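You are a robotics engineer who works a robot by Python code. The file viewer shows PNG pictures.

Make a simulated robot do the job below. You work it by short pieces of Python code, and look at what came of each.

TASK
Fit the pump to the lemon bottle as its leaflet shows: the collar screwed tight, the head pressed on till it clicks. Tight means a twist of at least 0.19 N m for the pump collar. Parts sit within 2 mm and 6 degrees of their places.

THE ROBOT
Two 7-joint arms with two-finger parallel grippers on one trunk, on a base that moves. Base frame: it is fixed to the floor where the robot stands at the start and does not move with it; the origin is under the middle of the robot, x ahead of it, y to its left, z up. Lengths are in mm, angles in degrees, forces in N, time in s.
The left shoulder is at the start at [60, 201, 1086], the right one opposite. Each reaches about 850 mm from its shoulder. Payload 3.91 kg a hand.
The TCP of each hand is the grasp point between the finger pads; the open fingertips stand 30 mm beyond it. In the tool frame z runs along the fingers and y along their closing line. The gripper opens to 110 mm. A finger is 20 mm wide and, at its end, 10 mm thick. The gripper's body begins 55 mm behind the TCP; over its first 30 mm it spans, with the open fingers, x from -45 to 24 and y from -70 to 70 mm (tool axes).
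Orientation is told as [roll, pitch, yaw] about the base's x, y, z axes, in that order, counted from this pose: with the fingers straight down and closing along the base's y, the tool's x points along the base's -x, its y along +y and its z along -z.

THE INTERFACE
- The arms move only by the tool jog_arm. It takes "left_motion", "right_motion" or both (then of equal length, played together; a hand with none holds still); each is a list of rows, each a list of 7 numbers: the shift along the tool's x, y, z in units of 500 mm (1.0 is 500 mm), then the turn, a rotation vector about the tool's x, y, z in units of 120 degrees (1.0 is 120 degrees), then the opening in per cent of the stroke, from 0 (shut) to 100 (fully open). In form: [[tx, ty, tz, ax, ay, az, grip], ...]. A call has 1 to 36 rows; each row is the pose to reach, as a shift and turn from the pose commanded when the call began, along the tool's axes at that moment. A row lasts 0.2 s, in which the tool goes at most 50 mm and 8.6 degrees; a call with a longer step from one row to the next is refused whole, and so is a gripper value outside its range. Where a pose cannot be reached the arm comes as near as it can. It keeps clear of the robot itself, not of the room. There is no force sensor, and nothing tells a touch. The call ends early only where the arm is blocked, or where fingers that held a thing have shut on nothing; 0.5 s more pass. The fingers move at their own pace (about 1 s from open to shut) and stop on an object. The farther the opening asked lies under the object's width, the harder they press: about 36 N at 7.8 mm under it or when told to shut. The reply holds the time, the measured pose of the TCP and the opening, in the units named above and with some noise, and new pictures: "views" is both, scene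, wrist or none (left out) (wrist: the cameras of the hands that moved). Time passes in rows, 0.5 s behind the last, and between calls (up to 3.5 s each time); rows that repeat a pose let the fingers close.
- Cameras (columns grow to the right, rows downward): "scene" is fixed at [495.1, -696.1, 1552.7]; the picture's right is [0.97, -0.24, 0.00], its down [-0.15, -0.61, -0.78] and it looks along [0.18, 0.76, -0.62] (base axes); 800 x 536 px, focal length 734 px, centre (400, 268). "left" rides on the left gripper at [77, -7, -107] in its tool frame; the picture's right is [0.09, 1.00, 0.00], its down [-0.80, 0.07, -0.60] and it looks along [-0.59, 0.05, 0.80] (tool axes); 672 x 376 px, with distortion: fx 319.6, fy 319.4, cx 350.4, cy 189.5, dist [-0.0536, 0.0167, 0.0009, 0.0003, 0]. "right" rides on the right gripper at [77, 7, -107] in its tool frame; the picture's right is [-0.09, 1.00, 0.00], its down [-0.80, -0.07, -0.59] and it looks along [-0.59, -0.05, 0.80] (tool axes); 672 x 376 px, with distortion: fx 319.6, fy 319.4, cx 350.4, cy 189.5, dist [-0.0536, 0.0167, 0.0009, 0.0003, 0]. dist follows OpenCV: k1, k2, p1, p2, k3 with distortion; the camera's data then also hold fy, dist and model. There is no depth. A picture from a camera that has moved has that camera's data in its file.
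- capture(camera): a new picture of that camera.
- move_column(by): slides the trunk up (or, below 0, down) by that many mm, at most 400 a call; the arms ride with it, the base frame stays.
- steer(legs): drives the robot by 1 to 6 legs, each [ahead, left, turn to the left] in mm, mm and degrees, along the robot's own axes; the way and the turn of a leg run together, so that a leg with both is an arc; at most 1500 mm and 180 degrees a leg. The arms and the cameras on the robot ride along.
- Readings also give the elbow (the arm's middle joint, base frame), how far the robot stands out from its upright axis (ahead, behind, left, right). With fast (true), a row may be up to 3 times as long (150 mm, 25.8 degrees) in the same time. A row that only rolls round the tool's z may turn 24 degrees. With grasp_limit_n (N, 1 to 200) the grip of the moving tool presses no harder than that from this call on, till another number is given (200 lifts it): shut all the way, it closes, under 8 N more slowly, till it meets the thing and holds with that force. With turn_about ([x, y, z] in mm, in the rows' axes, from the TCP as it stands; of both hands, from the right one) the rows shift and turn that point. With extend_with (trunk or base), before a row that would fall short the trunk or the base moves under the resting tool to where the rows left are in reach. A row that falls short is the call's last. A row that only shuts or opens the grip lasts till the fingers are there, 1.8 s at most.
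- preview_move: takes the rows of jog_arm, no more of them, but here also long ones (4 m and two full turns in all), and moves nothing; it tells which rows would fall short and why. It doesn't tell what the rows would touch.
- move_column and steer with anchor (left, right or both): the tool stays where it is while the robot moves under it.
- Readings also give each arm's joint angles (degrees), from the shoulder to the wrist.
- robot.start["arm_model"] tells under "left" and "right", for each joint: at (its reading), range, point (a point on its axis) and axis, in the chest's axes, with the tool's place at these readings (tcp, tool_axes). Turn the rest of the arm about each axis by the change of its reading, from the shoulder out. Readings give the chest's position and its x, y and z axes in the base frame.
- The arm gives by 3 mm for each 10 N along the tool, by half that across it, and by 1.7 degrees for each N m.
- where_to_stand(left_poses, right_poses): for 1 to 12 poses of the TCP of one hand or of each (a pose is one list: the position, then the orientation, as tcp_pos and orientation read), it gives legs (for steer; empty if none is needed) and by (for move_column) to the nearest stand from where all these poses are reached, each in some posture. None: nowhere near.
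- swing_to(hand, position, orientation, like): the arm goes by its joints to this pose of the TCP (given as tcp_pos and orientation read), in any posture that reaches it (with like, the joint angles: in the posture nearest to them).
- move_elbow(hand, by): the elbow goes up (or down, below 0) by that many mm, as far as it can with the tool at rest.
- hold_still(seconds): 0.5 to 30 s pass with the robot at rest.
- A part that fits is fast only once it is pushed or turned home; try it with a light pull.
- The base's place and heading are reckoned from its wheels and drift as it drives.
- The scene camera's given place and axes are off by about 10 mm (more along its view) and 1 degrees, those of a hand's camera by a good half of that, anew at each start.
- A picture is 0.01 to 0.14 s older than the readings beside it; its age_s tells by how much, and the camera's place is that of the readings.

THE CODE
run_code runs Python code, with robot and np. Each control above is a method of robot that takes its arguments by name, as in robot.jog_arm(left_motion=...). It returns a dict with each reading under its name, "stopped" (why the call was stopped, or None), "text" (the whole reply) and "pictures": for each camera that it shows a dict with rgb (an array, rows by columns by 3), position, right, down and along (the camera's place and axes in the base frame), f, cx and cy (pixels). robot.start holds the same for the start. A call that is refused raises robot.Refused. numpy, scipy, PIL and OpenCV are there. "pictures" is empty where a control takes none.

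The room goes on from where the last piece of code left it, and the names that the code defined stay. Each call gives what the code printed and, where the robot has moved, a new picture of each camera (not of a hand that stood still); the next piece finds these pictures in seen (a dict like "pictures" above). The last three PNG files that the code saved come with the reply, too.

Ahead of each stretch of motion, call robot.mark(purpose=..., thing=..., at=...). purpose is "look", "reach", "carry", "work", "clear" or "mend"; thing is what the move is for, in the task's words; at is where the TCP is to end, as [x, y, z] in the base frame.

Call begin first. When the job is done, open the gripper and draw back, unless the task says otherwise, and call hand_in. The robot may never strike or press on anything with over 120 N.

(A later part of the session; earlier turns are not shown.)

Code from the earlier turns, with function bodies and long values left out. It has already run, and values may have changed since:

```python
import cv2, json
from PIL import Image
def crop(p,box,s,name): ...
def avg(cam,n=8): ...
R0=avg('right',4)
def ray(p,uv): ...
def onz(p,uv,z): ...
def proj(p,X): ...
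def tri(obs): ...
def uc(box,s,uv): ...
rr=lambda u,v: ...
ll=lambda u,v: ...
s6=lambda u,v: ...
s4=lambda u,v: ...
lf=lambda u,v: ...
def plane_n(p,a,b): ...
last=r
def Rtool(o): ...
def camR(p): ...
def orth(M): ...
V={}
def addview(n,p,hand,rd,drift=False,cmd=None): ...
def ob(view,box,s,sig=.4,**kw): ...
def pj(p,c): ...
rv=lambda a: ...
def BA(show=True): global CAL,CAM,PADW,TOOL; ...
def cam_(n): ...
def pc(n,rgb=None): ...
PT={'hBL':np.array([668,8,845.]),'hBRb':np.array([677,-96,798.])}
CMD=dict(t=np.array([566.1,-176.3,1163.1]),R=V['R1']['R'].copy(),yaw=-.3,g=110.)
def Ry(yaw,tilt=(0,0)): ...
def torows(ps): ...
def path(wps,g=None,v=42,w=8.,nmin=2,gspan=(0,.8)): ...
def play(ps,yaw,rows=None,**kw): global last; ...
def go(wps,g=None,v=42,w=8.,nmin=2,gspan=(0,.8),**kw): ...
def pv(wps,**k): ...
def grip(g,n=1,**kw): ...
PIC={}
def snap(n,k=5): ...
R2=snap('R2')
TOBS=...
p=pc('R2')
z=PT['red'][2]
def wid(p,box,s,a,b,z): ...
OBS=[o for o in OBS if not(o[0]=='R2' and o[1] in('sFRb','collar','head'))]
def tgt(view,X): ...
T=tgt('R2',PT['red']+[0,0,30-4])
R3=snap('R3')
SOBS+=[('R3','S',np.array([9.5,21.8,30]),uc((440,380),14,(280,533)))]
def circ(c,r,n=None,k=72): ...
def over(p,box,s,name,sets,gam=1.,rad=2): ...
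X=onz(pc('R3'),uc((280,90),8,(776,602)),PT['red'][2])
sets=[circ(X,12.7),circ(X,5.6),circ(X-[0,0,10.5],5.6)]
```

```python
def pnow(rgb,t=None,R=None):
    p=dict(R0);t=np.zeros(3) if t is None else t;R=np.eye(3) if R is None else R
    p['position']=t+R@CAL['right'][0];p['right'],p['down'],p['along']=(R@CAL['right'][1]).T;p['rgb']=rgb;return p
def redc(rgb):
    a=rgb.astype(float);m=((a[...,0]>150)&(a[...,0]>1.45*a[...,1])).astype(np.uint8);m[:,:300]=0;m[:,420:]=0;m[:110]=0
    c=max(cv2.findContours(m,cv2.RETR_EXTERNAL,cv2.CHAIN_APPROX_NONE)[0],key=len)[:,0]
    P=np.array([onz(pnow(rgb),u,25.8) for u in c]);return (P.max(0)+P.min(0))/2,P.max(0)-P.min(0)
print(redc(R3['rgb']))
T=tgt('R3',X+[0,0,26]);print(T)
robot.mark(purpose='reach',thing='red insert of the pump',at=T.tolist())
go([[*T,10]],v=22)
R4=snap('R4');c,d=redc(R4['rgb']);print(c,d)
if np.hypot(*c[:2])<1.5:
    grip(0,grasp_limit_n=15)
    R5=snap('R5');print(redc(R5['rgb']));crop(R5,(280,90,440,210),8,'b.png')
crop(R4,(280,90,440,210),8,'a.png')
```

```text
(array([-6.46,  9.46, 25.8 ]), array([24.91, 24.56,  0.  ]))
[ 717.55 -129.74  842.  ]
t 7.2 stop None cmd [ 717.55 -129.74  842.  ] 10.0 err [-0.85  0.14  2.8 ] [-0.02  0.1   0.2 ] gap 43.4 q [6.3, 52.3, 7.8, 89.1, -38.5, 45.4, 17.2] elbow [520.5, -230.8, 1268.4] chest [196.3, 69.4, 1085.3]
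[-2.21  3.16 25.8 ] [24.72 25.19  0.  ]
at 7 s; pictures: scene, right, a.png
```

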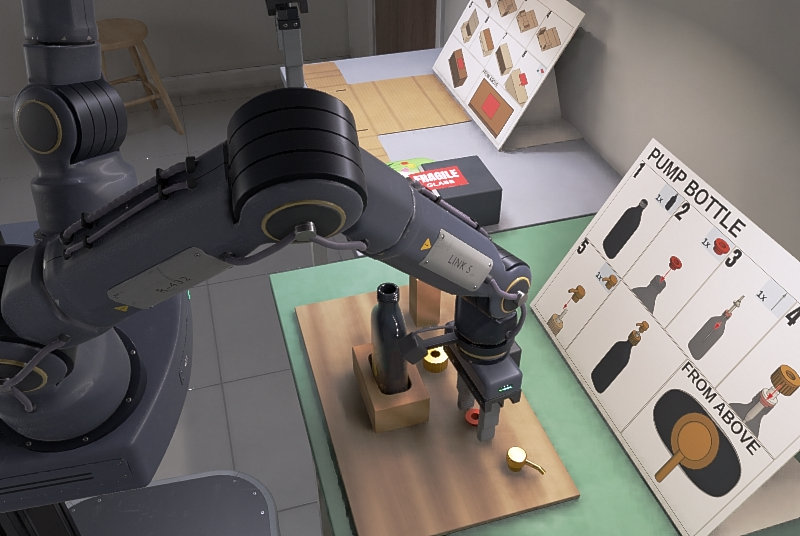

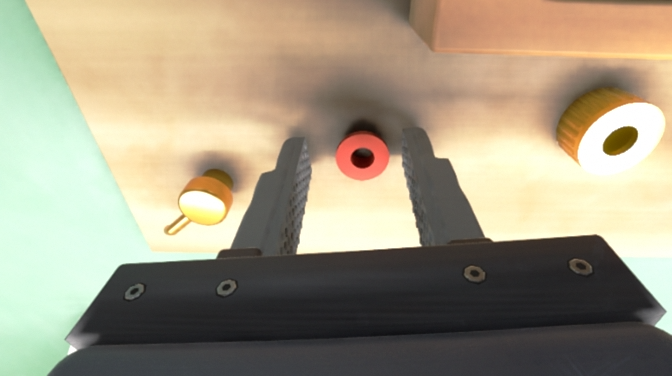

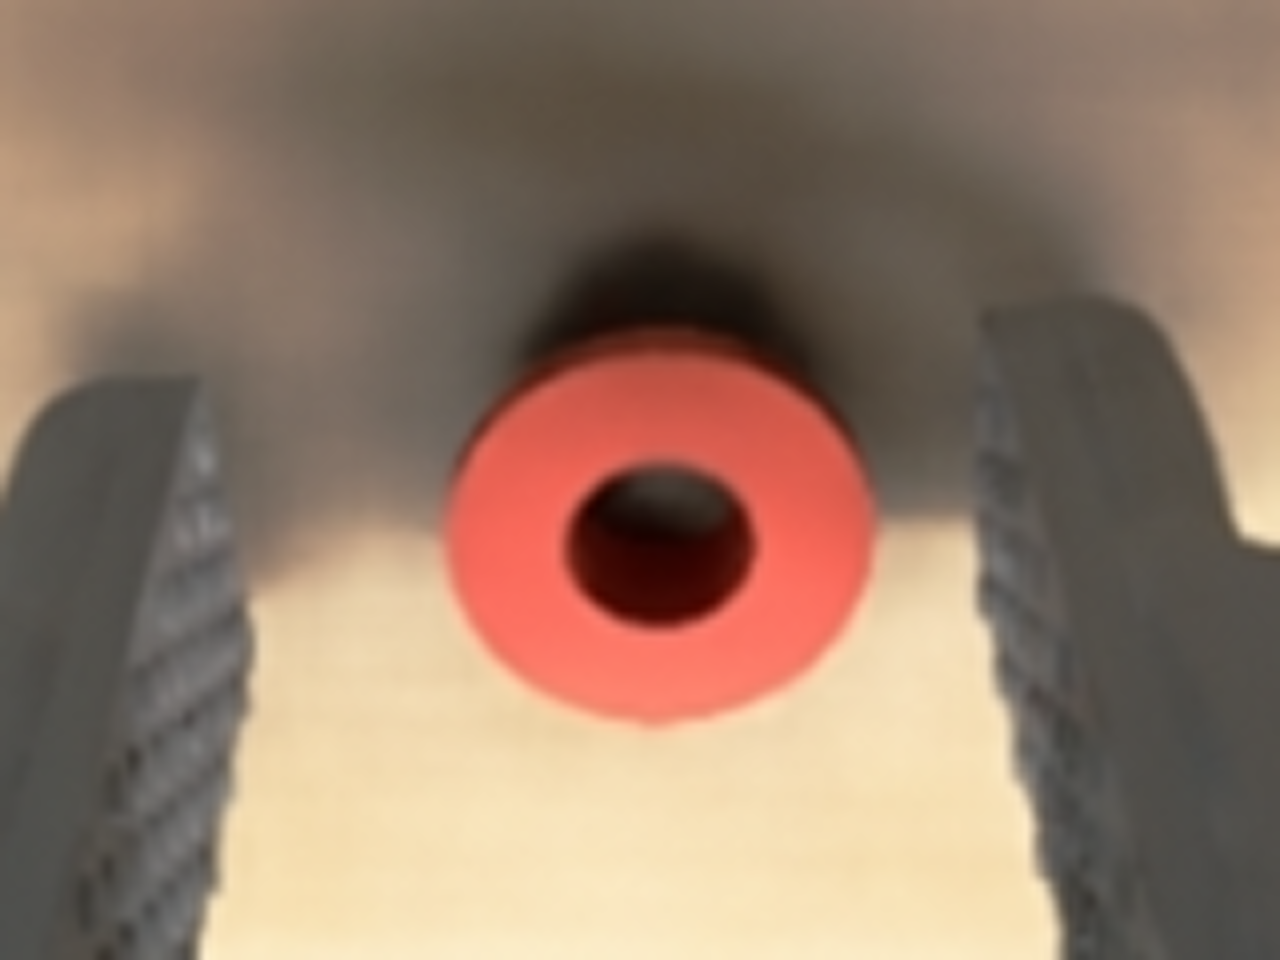

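```python
print(redc(seen['right']['rgb']),redc(avg('right',3)['rgb']))
crop(R4,(0,0,672,376),2,'a.png');crop(PIC['R4']['S'],(440,380,510,460),14,'b.png')
p=pnow(R4['rgb'],V['R4']['t'],V['R4']['R']);print(V['R4']['t'])
for k in ['collar','head','bBR','hBR','hBRb']: print(k,(proj(p,PT[k])+.5)*2-.5)
```

```text
(array([-2.05,  3.17, 25.8 ]), array([24.96, 25.2 ,  0.  ])) (array([-2.21,  3.16, 25.8 ]), array([24.72, 25.19,  0.  ]))
[ 716.54 -129.85  843.65]
collar [1240.33  283.98]
head [406.94 417.99]
bBR [304.91 504.11]
hBR [868.61 106.77]
hBRb [821.79  52.38]
at 7 s; pictures: a.png, b.png
```

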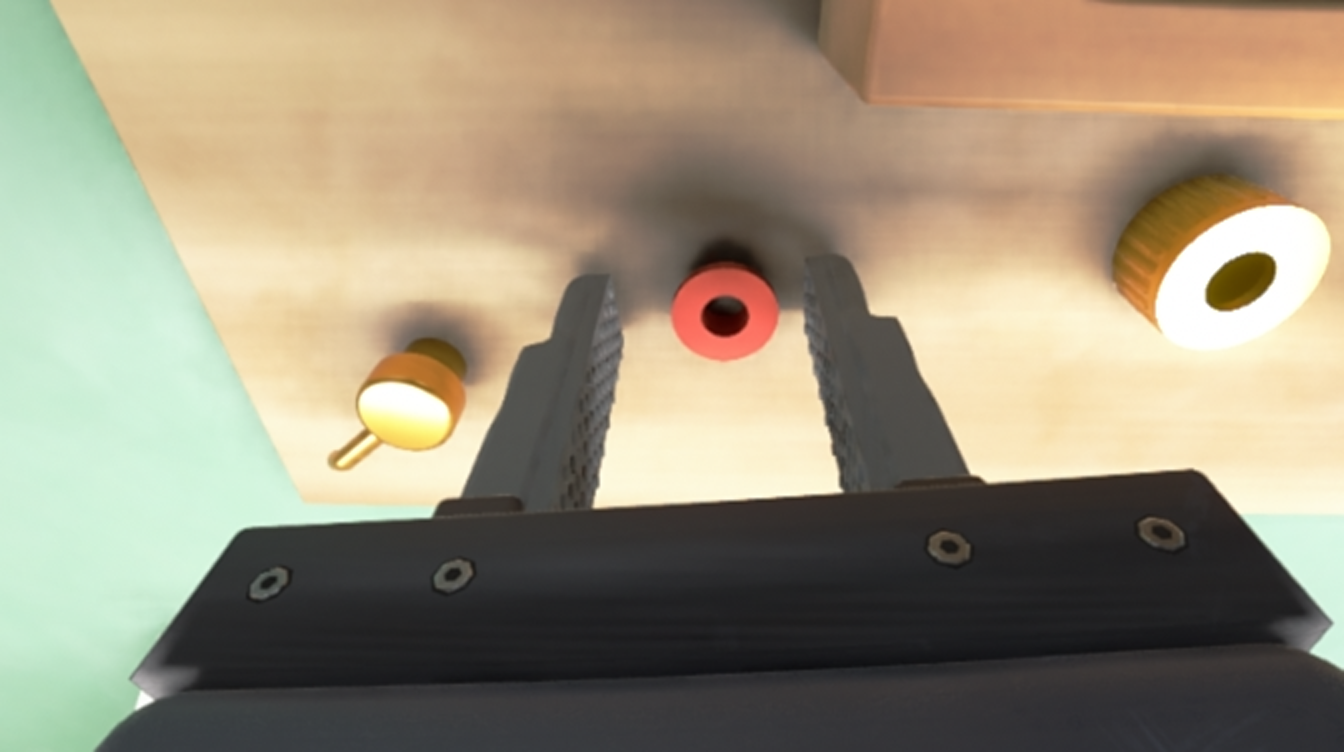

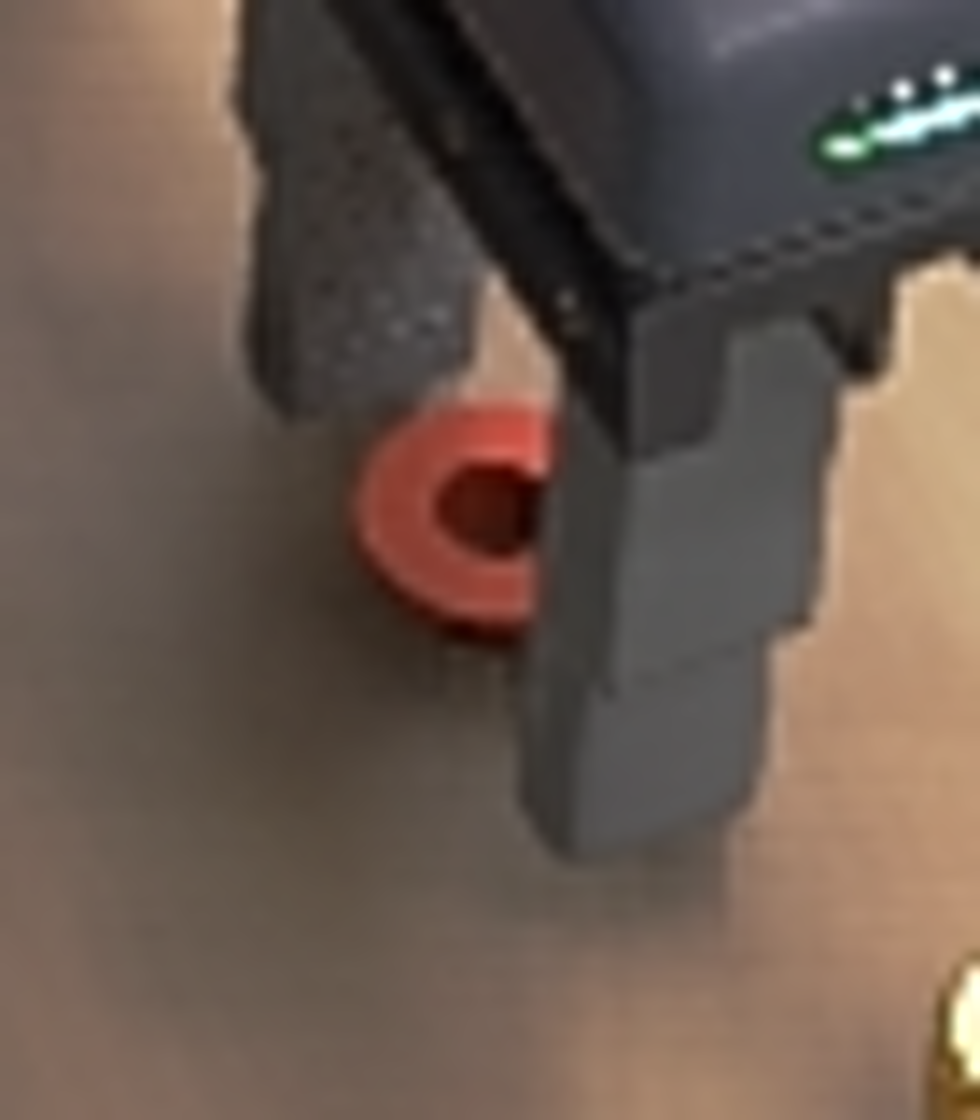

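```python
ob('R4',(0,0),2,sig=.5,collar=(1240.5,281.5),bBR=(304,501),hBR=(867,104),hBRb=(820,49),head=(404,415))
T=CMD['t']+CMD['R']@[-2.1,3.15,0.2]
robot.mark(purpose='reach',thing='red insert of the pump',at=T.tolist())
go([[*T,10]],g=36,v=22)
R4b=snap('R4b',3);c,d=redc(R4b['rgb']);print(c,d)
if np.hypot(*c[:2])<2:
    grip(0,grasp_limit_n=15)
    R5=snap('R5');print(redc(R5['rgb']));crop(R5,(280,90,440,210),8,'b.png')
crop(R4b,(280,90,440,210),8,'a.png')
```

```text
t 7.9 stop None cmd [ 719.07 -126.27  841.8 ] 10.0 err [-0.47  1.17  1.4 ] [-0.16 -0.23  0.1 ] gap 35.4 q [5.8, 52.5, 7.6, 89.1, -38.7, 44.9, 17.9] elbow [519.2, -232.4, 1271.1] chest [196.3, 69.4, 1085.3]
[-0.77 -0.03 25.8 ] [22.8  25.18  0.  ]
t 9.0 stop None cmd [ 719.07 -126.27  841.8 ] 10.0 err [-0.87  1.57  1.6 ] [-0.2  -0.03  0.1 ] gap 23.3 q [5.7, 52.6, 7.7, 89.0, -38.6, 45.1, 17.9] elbow [519.2, -232.4, 1271.1] chest [196.1, 69.4, 1085.4]
(array([-6.31,  0.01, 25.8 ]), array([12.54, 21.86,  0.  ]))
at 9 s; pictures: scene, right, b.png, a.png
```

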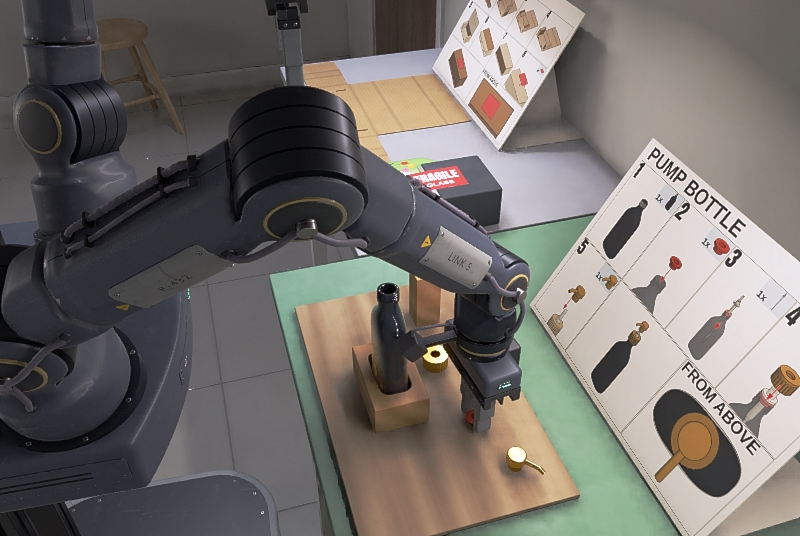

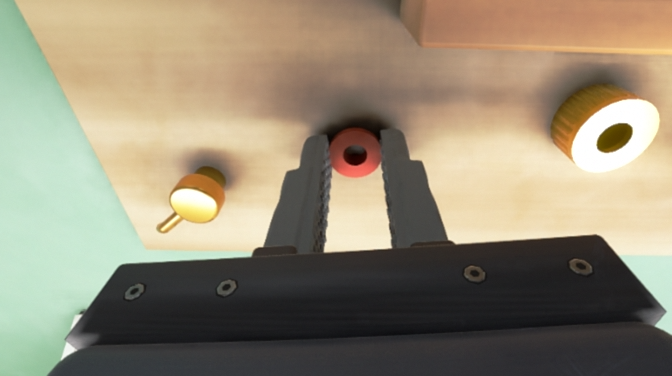

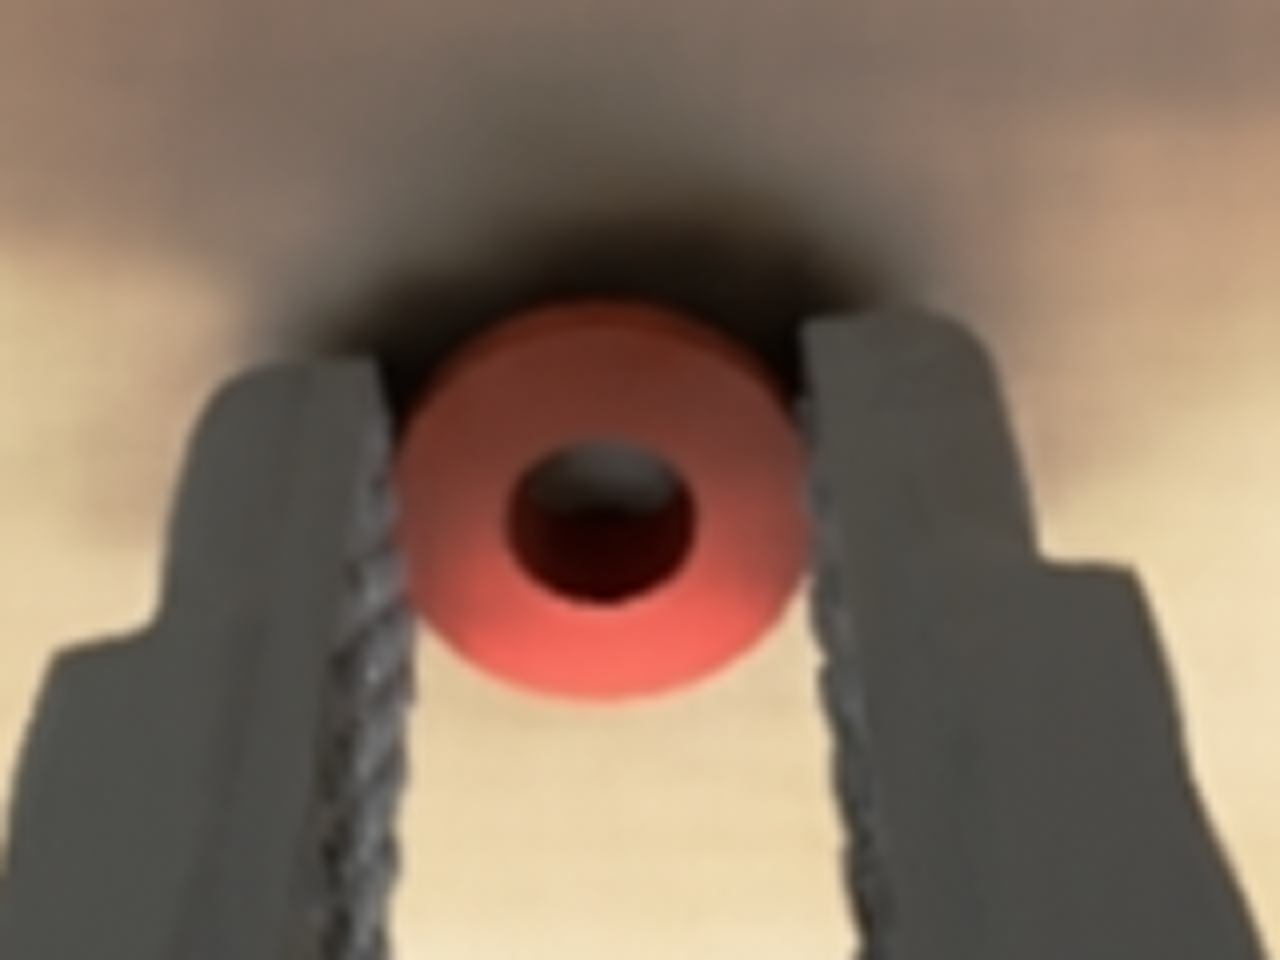

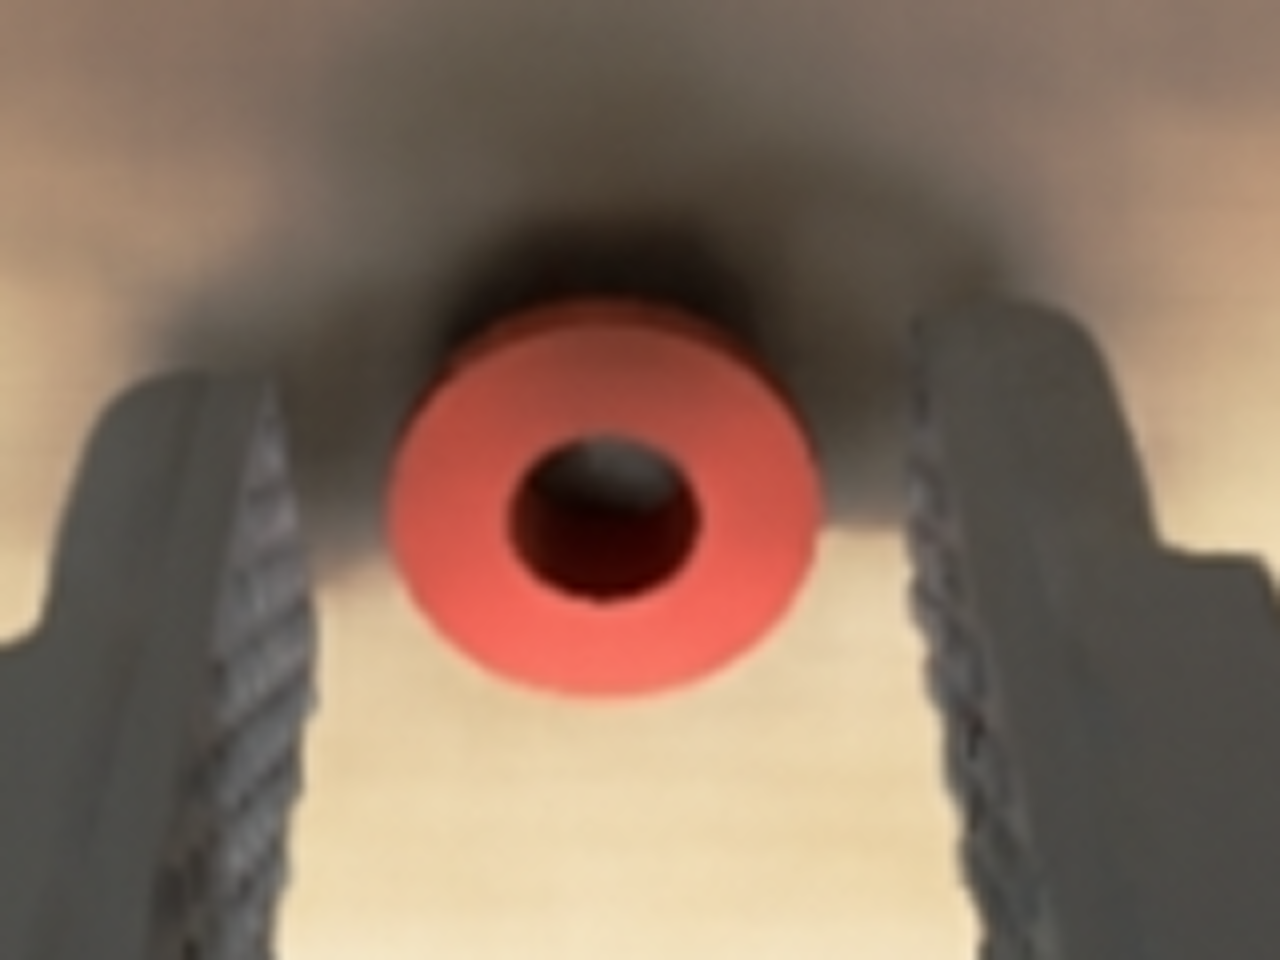

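```python
robot.mark(purpose='carry',thing='red insert of the pump',at=[623,-58,1018])
go([[719,-126.3,950,10],[700,-114,1050,10],[623.2,-58.5,1067,10]])
R6=snap('R6');crop(R6,(290,60,420,200),8,'a.png');crop(PIC['R6']['S'],(350,220,430,320),11,'b.png');crop(PIC['R6']['L'],(30,50,170,170),8,'c.png')
```

```text
t 11.4 stop None cmd [ 623.2  -58.5 1067. ] 10.0 err [1.4 0.7 2.3] [-0.3  -0.05  0.1 ] gap 23.3 q [-6.1, 22.6, 18.2, 99.6, -27.3, 69.6, 25.3] elbow [380.4, -226.5, 1381.3] chest [195.8, 69.5, 1085.0]
at 11 s; pictures: scene, right, a.png, b.png, c.png
```

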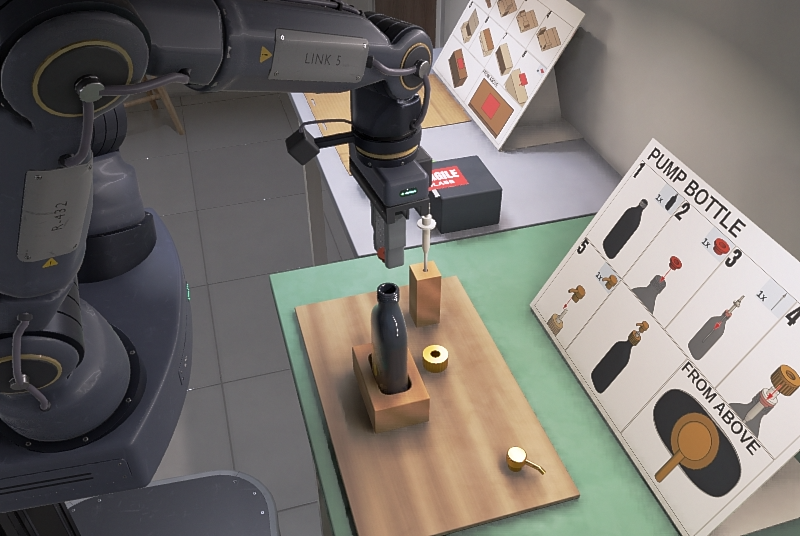

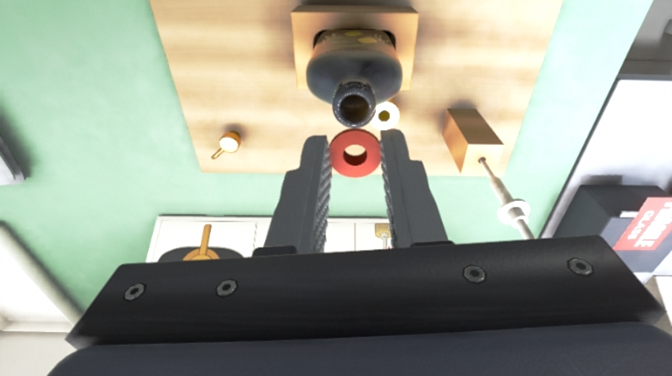

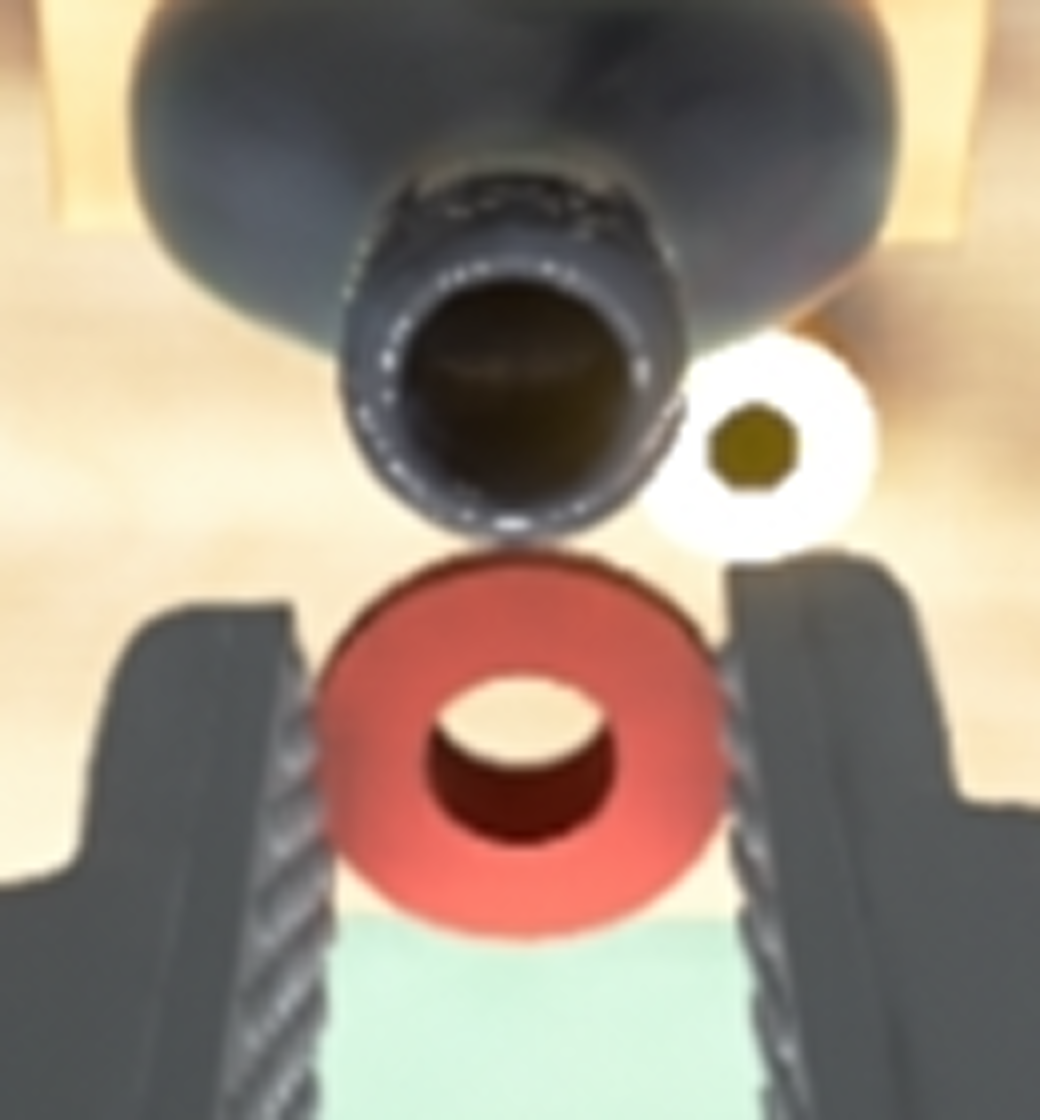

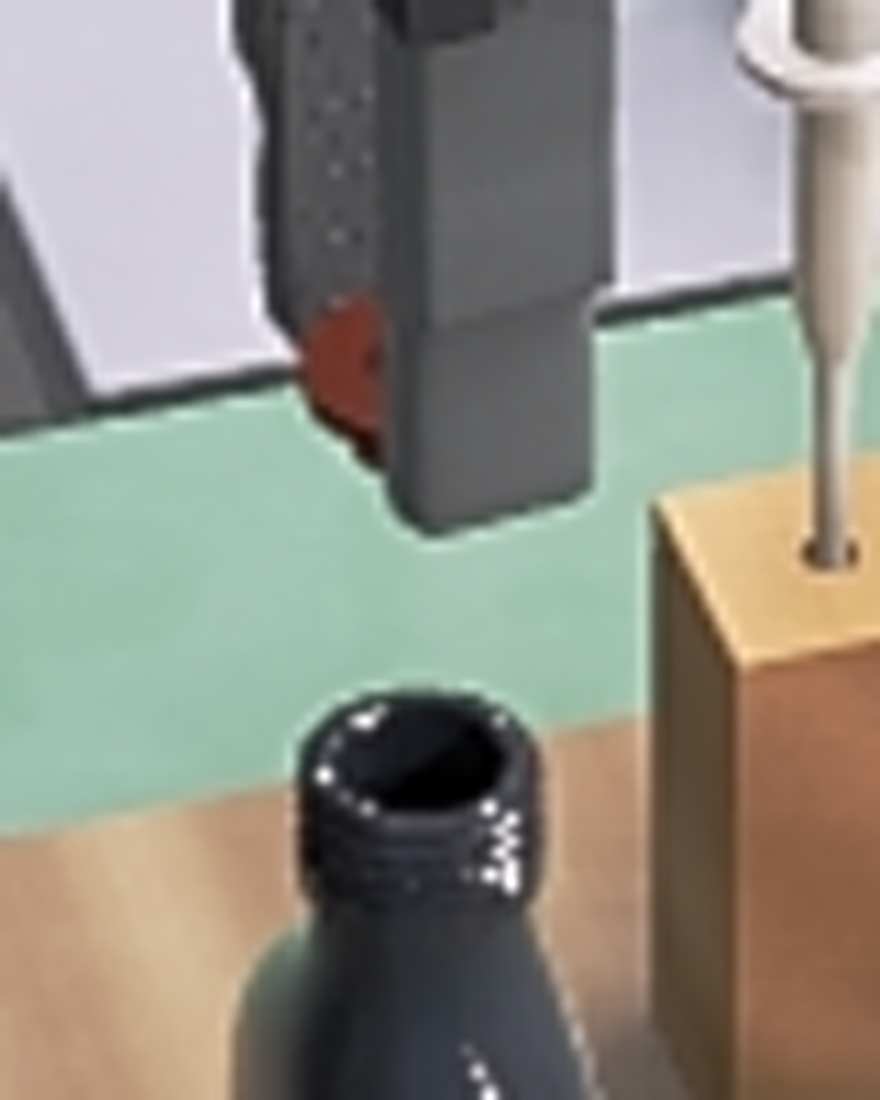

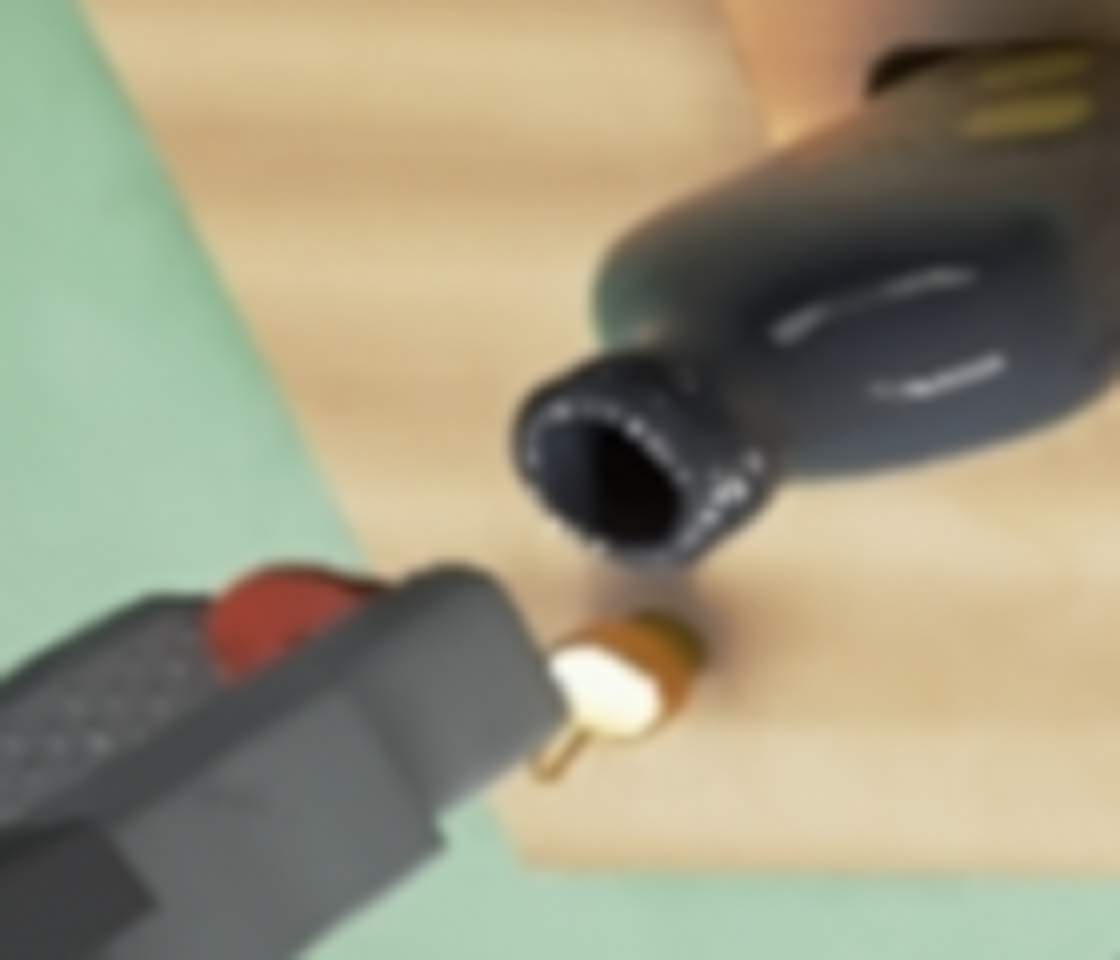

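```python
crop(R6,(180,0,430,190),5,'a.png');crop(R6,(420,90,560,245),8,'b.png')
p=pnow(R6['rgb'],V['R6']['t'],V['R6']['R']);print(V['R6']['t'])
N=PT['neck'];over(p,(320,70,390,140),14,'c.png',[circ(N,9.5),circ(N,12),circ(N-[0,0,4],13)],gam=.7)
```

```text
[ 623.31  -57.72 1069.22]
at 11 s; pictures: a.png, b.png, c.png
```

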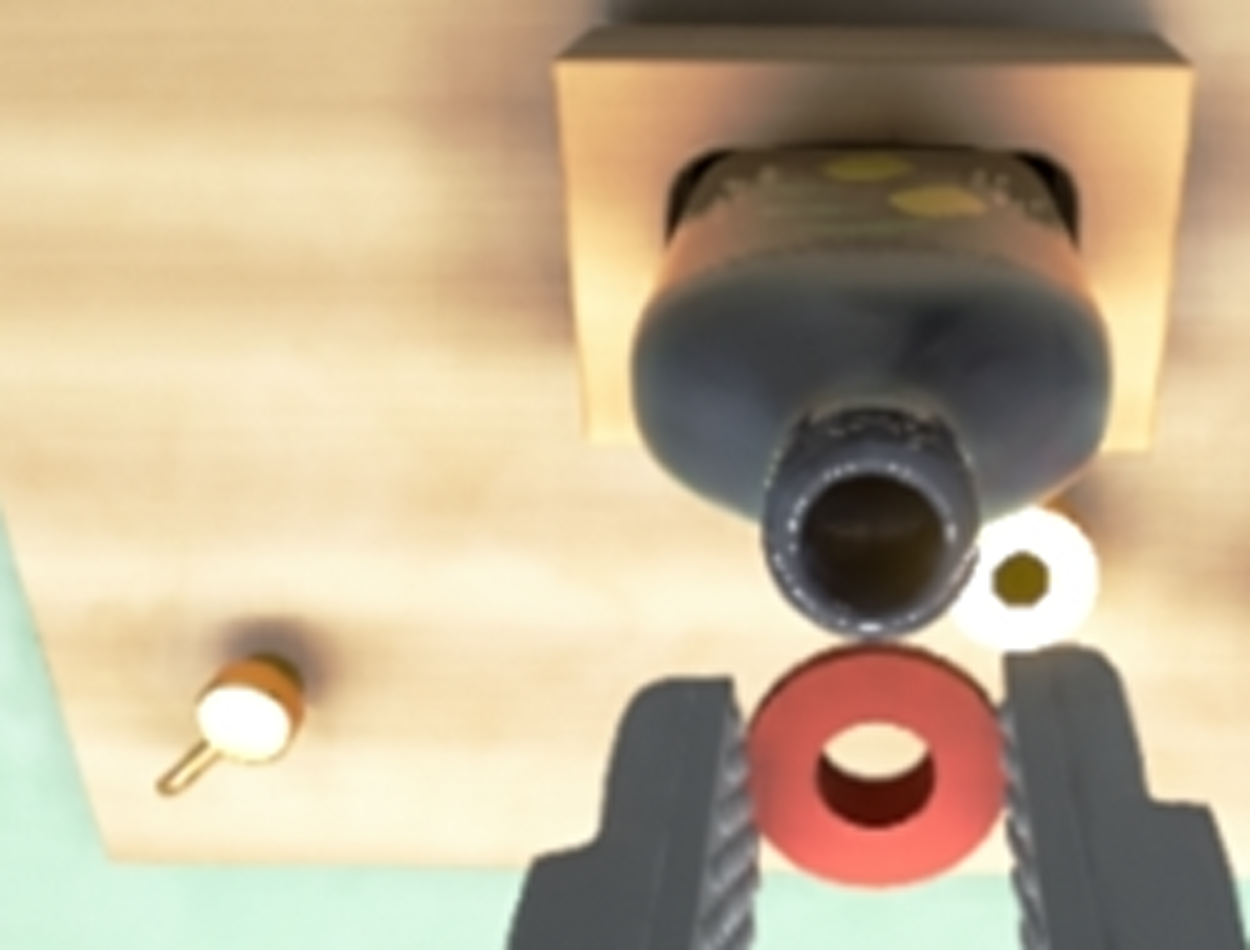

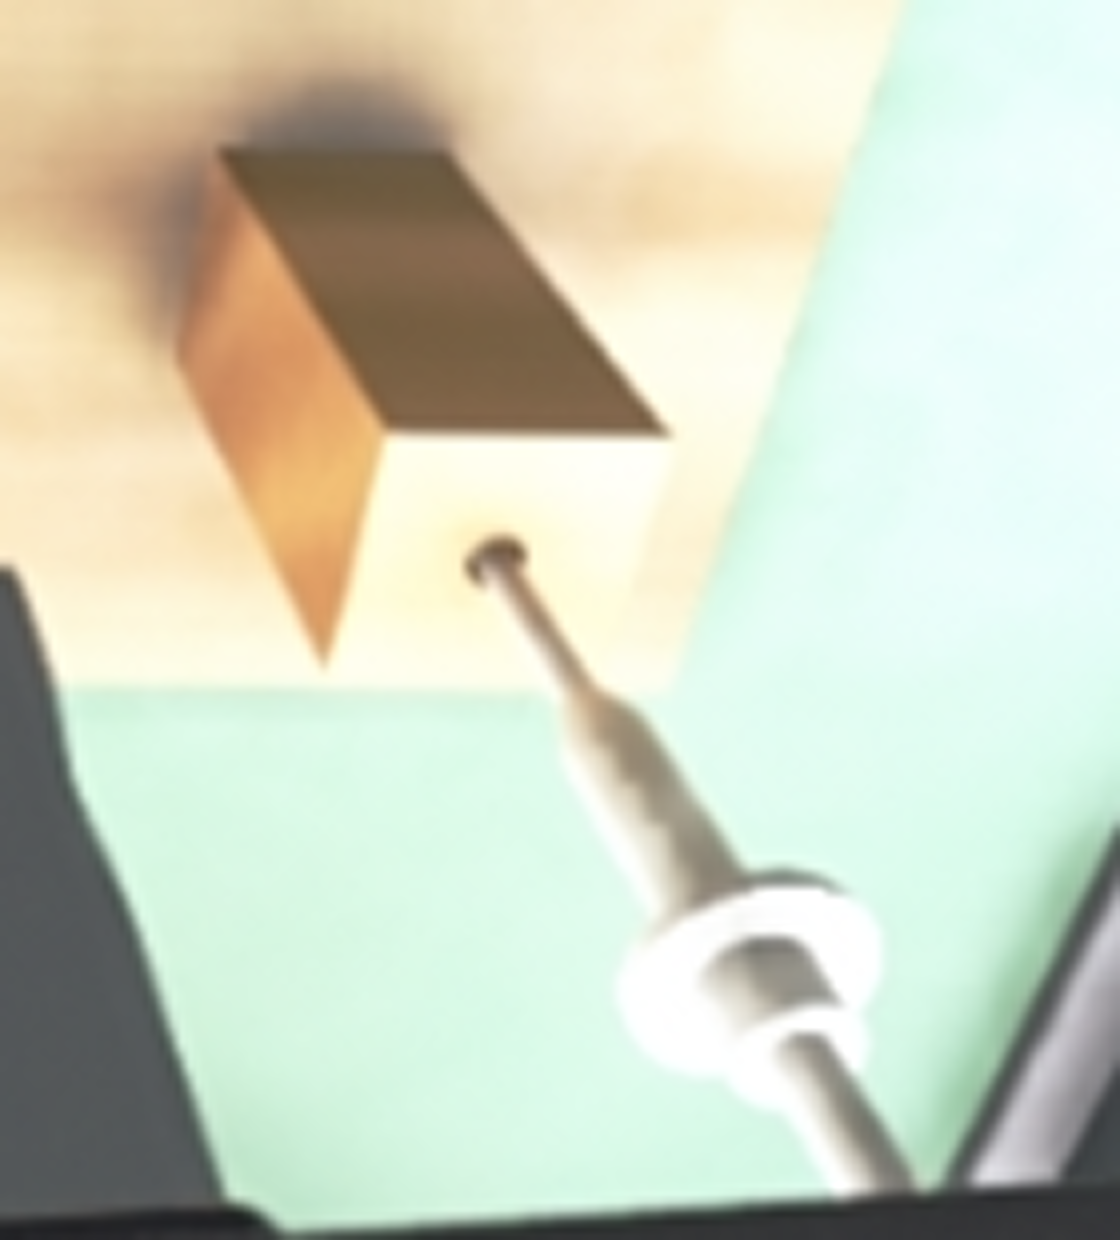

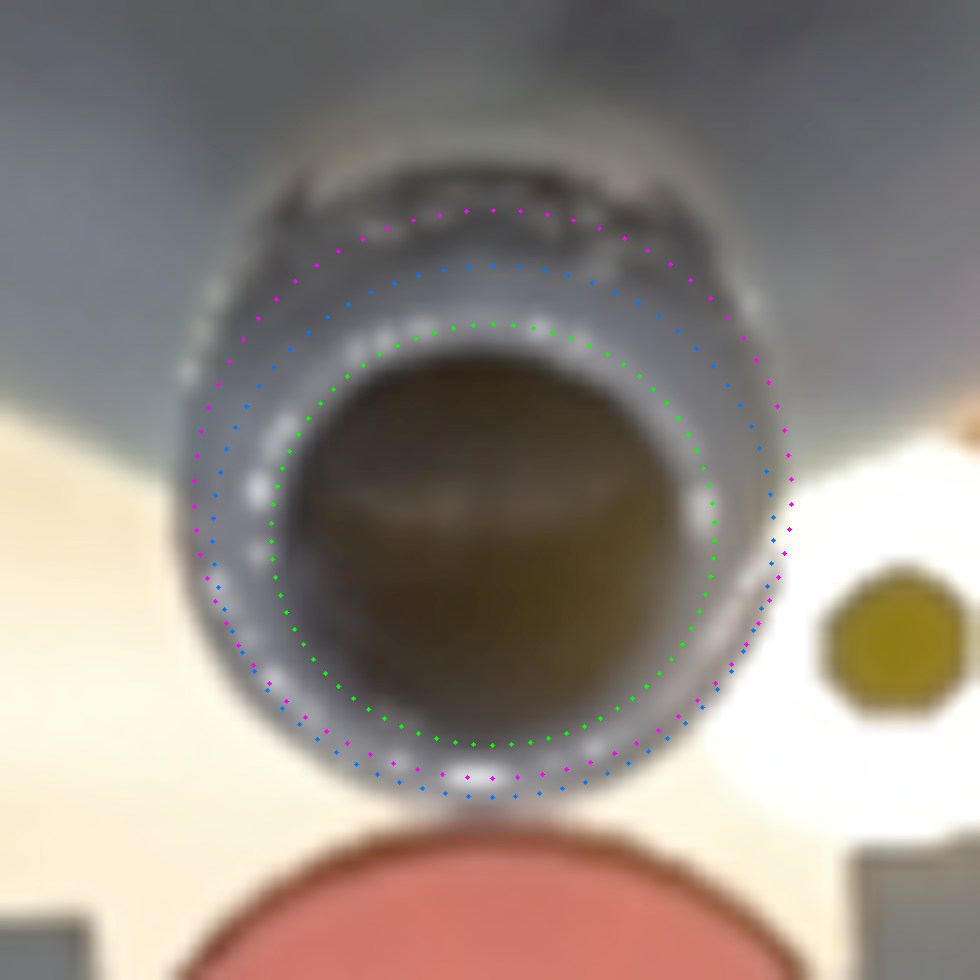

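```python
ob('R6',(180,0),5,hFR=(554,60),hFL=(1195,69),hBR=(588,443),hBL=(1147,452),hFRb=(597,26),hFLb=(1156,34),collar=(1021,579),head=(244,722),bBR=(109,861))
ob('R6',(420,90),8,sFR=(386,431),sFL=(675,438),sBR=(324,674),sFRb=(218,146),sFLb=(447,150),sBRb=(175,357),sthole=(496,561),bBL=(670,692))
ob('R6',(320,70),14,neck=(480,556))
TOBS+=[('right',[10,-11.75,30],uc((290,60),8,(291,602))),('right',[10,11.75,30],uc((290,60),8,(724,566)))]
BA(['red','neck','collar','head','ptop','bFL','sthole','hFR','hFL','hBR','hBL'])
print('holder centre',np.mean([PT[k] for k in ['hFR','hFL','hBR','hBL']],0))
def intool(v,X): return TOOL[v][1].T@(np.array(X)-TOOL[v][0])
ins=onz(pnow(None),uc((290,60),8,(521,761)),25.8);print('insert in tool',ins,'neck in tool',intool('R6',PT['neck']))
W=TOOL['R6'][0]+TOOL['R6'][1]@ins;print(W,PT['neck']-W)
N=PT['neck'];sets=[circ(W,12.6),circ(W-[0,0,10.5],8),circ(N,10),circ(N-[0,0,4],13)]
over(pc('S',PIC['R6']['S']['rgb']),(365,235,415,310),14,'a.png',sets);over(pc('L1',PIC['R6']['L']['rgb']),(45,85,135,155),12,'b.png',sets)
```

```text
cost 85.32526943990044 dof 198
R [-2.44 -1.2   4.3   0.33 -0.1   0.41] [0.28 0.3  0.27 0.08 0.1  0.1 ]
L [-5.63 -7.06  5.33 -0.02  0.25 -0.4 ] S [  4.16  -2.75 -11.01  -0.01   0.27   1.21] drift [ 0.12 -1.19 -0.01 -0.06]
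R0 rms 0.39 [('hFRb', array([-0.1, -1.3]))] (array([-0.07,  0.38,  0.14,  0.03, -0.01, -0.  ]), array([ 372.04, -246.36, 1163.85]))
L0 rms 0.32 [] (array([ 0.07, -0.43,  0.09, -0.02, -0.01,  0.01]), array([ 356.13,  124.45, 1195.74]))
R1 rms 0.31 [('hFRb', array([ 0.1, -1.1]))] (array([ 0.01,  0.2 ,  0.38,  0.08,  0.04, -0.05]), array([ 566.16, -176.15, 1163.15]))
L1 rms 0.27 [('hFLb', array([1.1, 0. ]))] (array([ 0.11,  0.21, -0.27,  0.03,  0.02,  0.01]), array([ 550.92,  194.81, 1194.89]))
R2 rms 0.25 [] (array([-0.23, -0.15, -0.07, -0.07, -0.01,  0.01]), array([ 714.65, -137.75,  886.25]))
R3 rms 0.28 [] (array([ 0.1 , -0.56,  0.09,  0.02,  0.  , -0.02]), array([ 712.68, -140.37,  843.12]))
R4 rms 0.22 [] (array([ 0.49,  0.06,  0.17, -0.03, -0.05,  0.02]), array([ 717.03, -129.8 ,  843.82]))
R6 rms 0.30 [('hFRb', array([-1. ,  0.7]))] (array([-0.51,  0.28, -0.47, -0.01,  0.01,  0.03]), array([ 622.8 ,  -57.43, 1068.75]))
S rms 0.26 [] 
bFL [517.99 142.69 806.72] [0.88 1.03 0.79]
collar [694.74 -17.56 826.08] [0.55 0.61 0.77]
hBL [654.56   1.14 850.59] [0.63 0.65 0.75]
hBR [ 662.14 -112.63  850.68] [0.46 0.42 0.73]
hFL [583.82  -3.58 850.6 ] [0.53 0.6  0.74]
hFR [ 592.24 -117.71  850.61] [0.47 0.48 0.74]
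head [ 745.64 -201.16  829.38] [0.64 0.5  0.78]
neck [622.62 -58.11 989.87] [0.54 0.5  0.77]
ptop [ 702.94   77.78 1009.53] [0.77 0.8  0.74]
red [ 712.88 -139.77  817.43] [0.59 0.44 0.92]
sthole [703.18  77.94 895.83] [0.71 0.76 0.69]
holder centre [623.19 -58.19 850.62]
insert in tool [ 0.07 -0.03 25.8 ] neck in tool [ 0.29 -0.28 78.89]
[ 622.76  -57.59 1042.95] [ -0.14  -0.52 -53.09]
at 11 s; pictures: a.png, b.png
```

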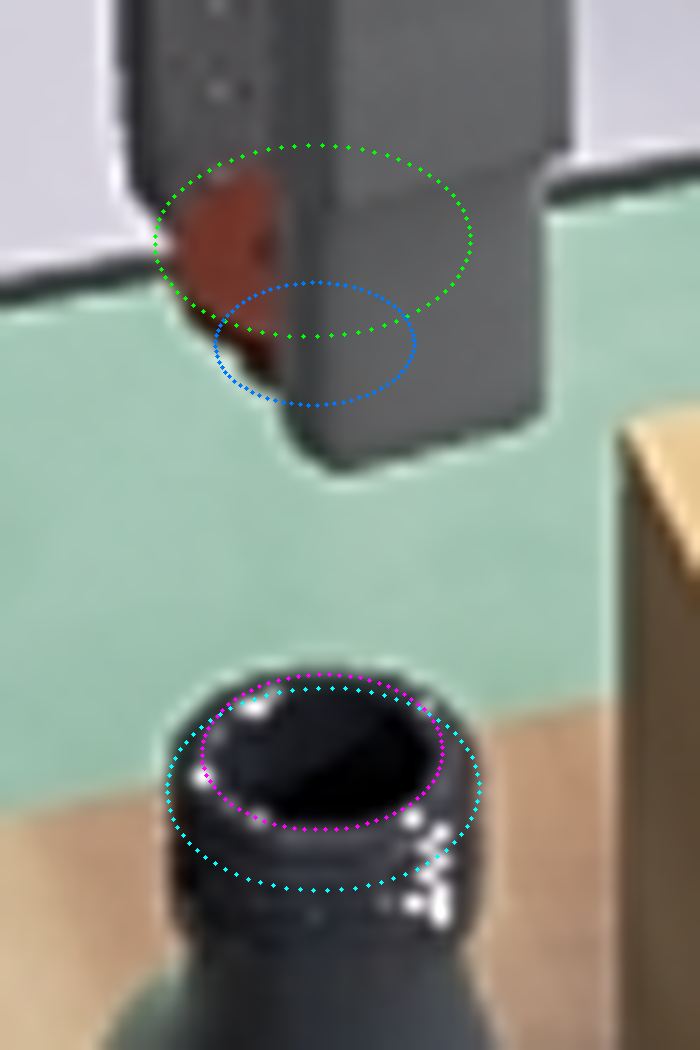

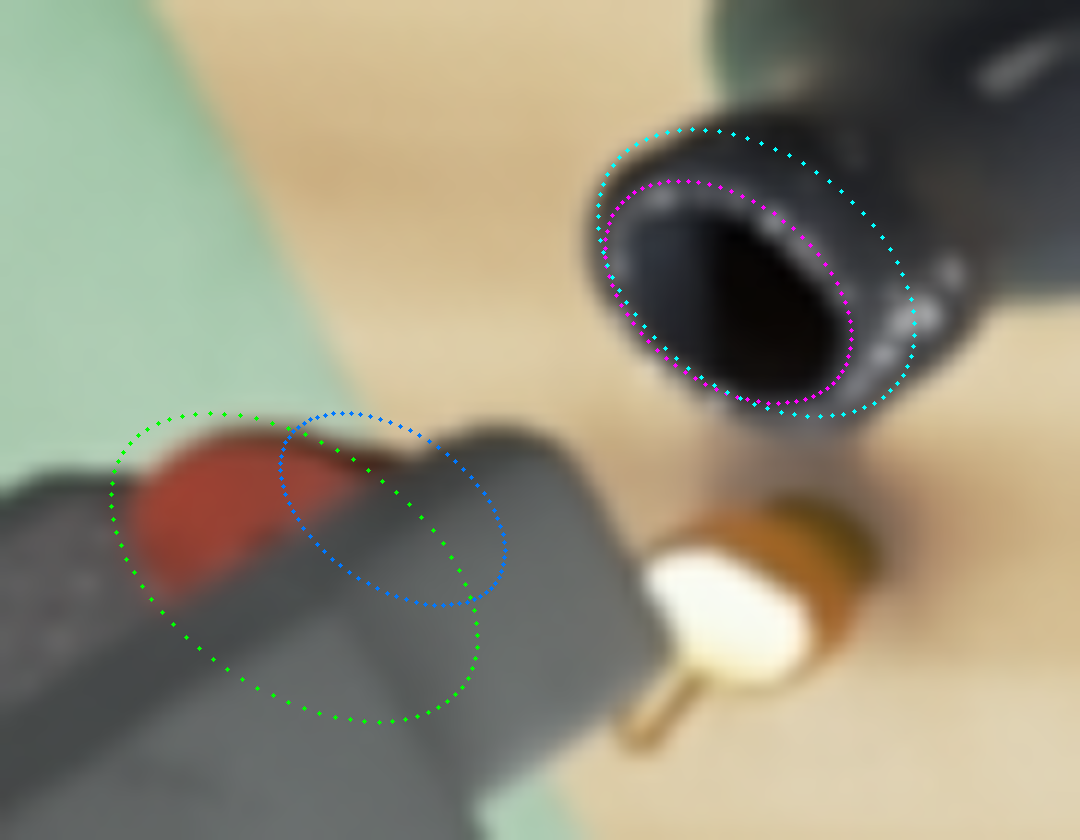

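```python
robot.mark(purpose='carry',thing='red insert of the pump',at=[622.2,-59,1018])
go([[622.2,-59.0,1067-39,10]],v=25)
R7=snap('R7');crop(R7,(300,80,410,190),9,'a.png')
N=PT['neck'];W=N+[0,0,13.5];sets=[circ(W,12.6),circ(W-[0,0,10.5],8),circ(N,10),circ(N-[0,0,4],13)]
over(pc('S',PIC['R7']['S']['rgb']),(365,255,415,315),16,'b.png',sets,gam=.7);over(pc('L1',PIC['R7']['L']['rgb']),(65,85,135,145),14,'c.png',sets,gam=.7)
```

```text
t 12.6 stop None cmd [ 622.2  -59.  1028. ] 10.0 err [-0.5  0.4  1.8] [-0.2  -0.03  0.1 ] gap 23.3 q [-5.3, 25.2, 16.7, 103.7, -29.3, 63.0, 26.7] elbow [397.9, -225.6, 1377.7] chest [195.9, 69.5, 1085.0]
at 13 s; pictures: scene, right, a.png, b.png, c.png
```

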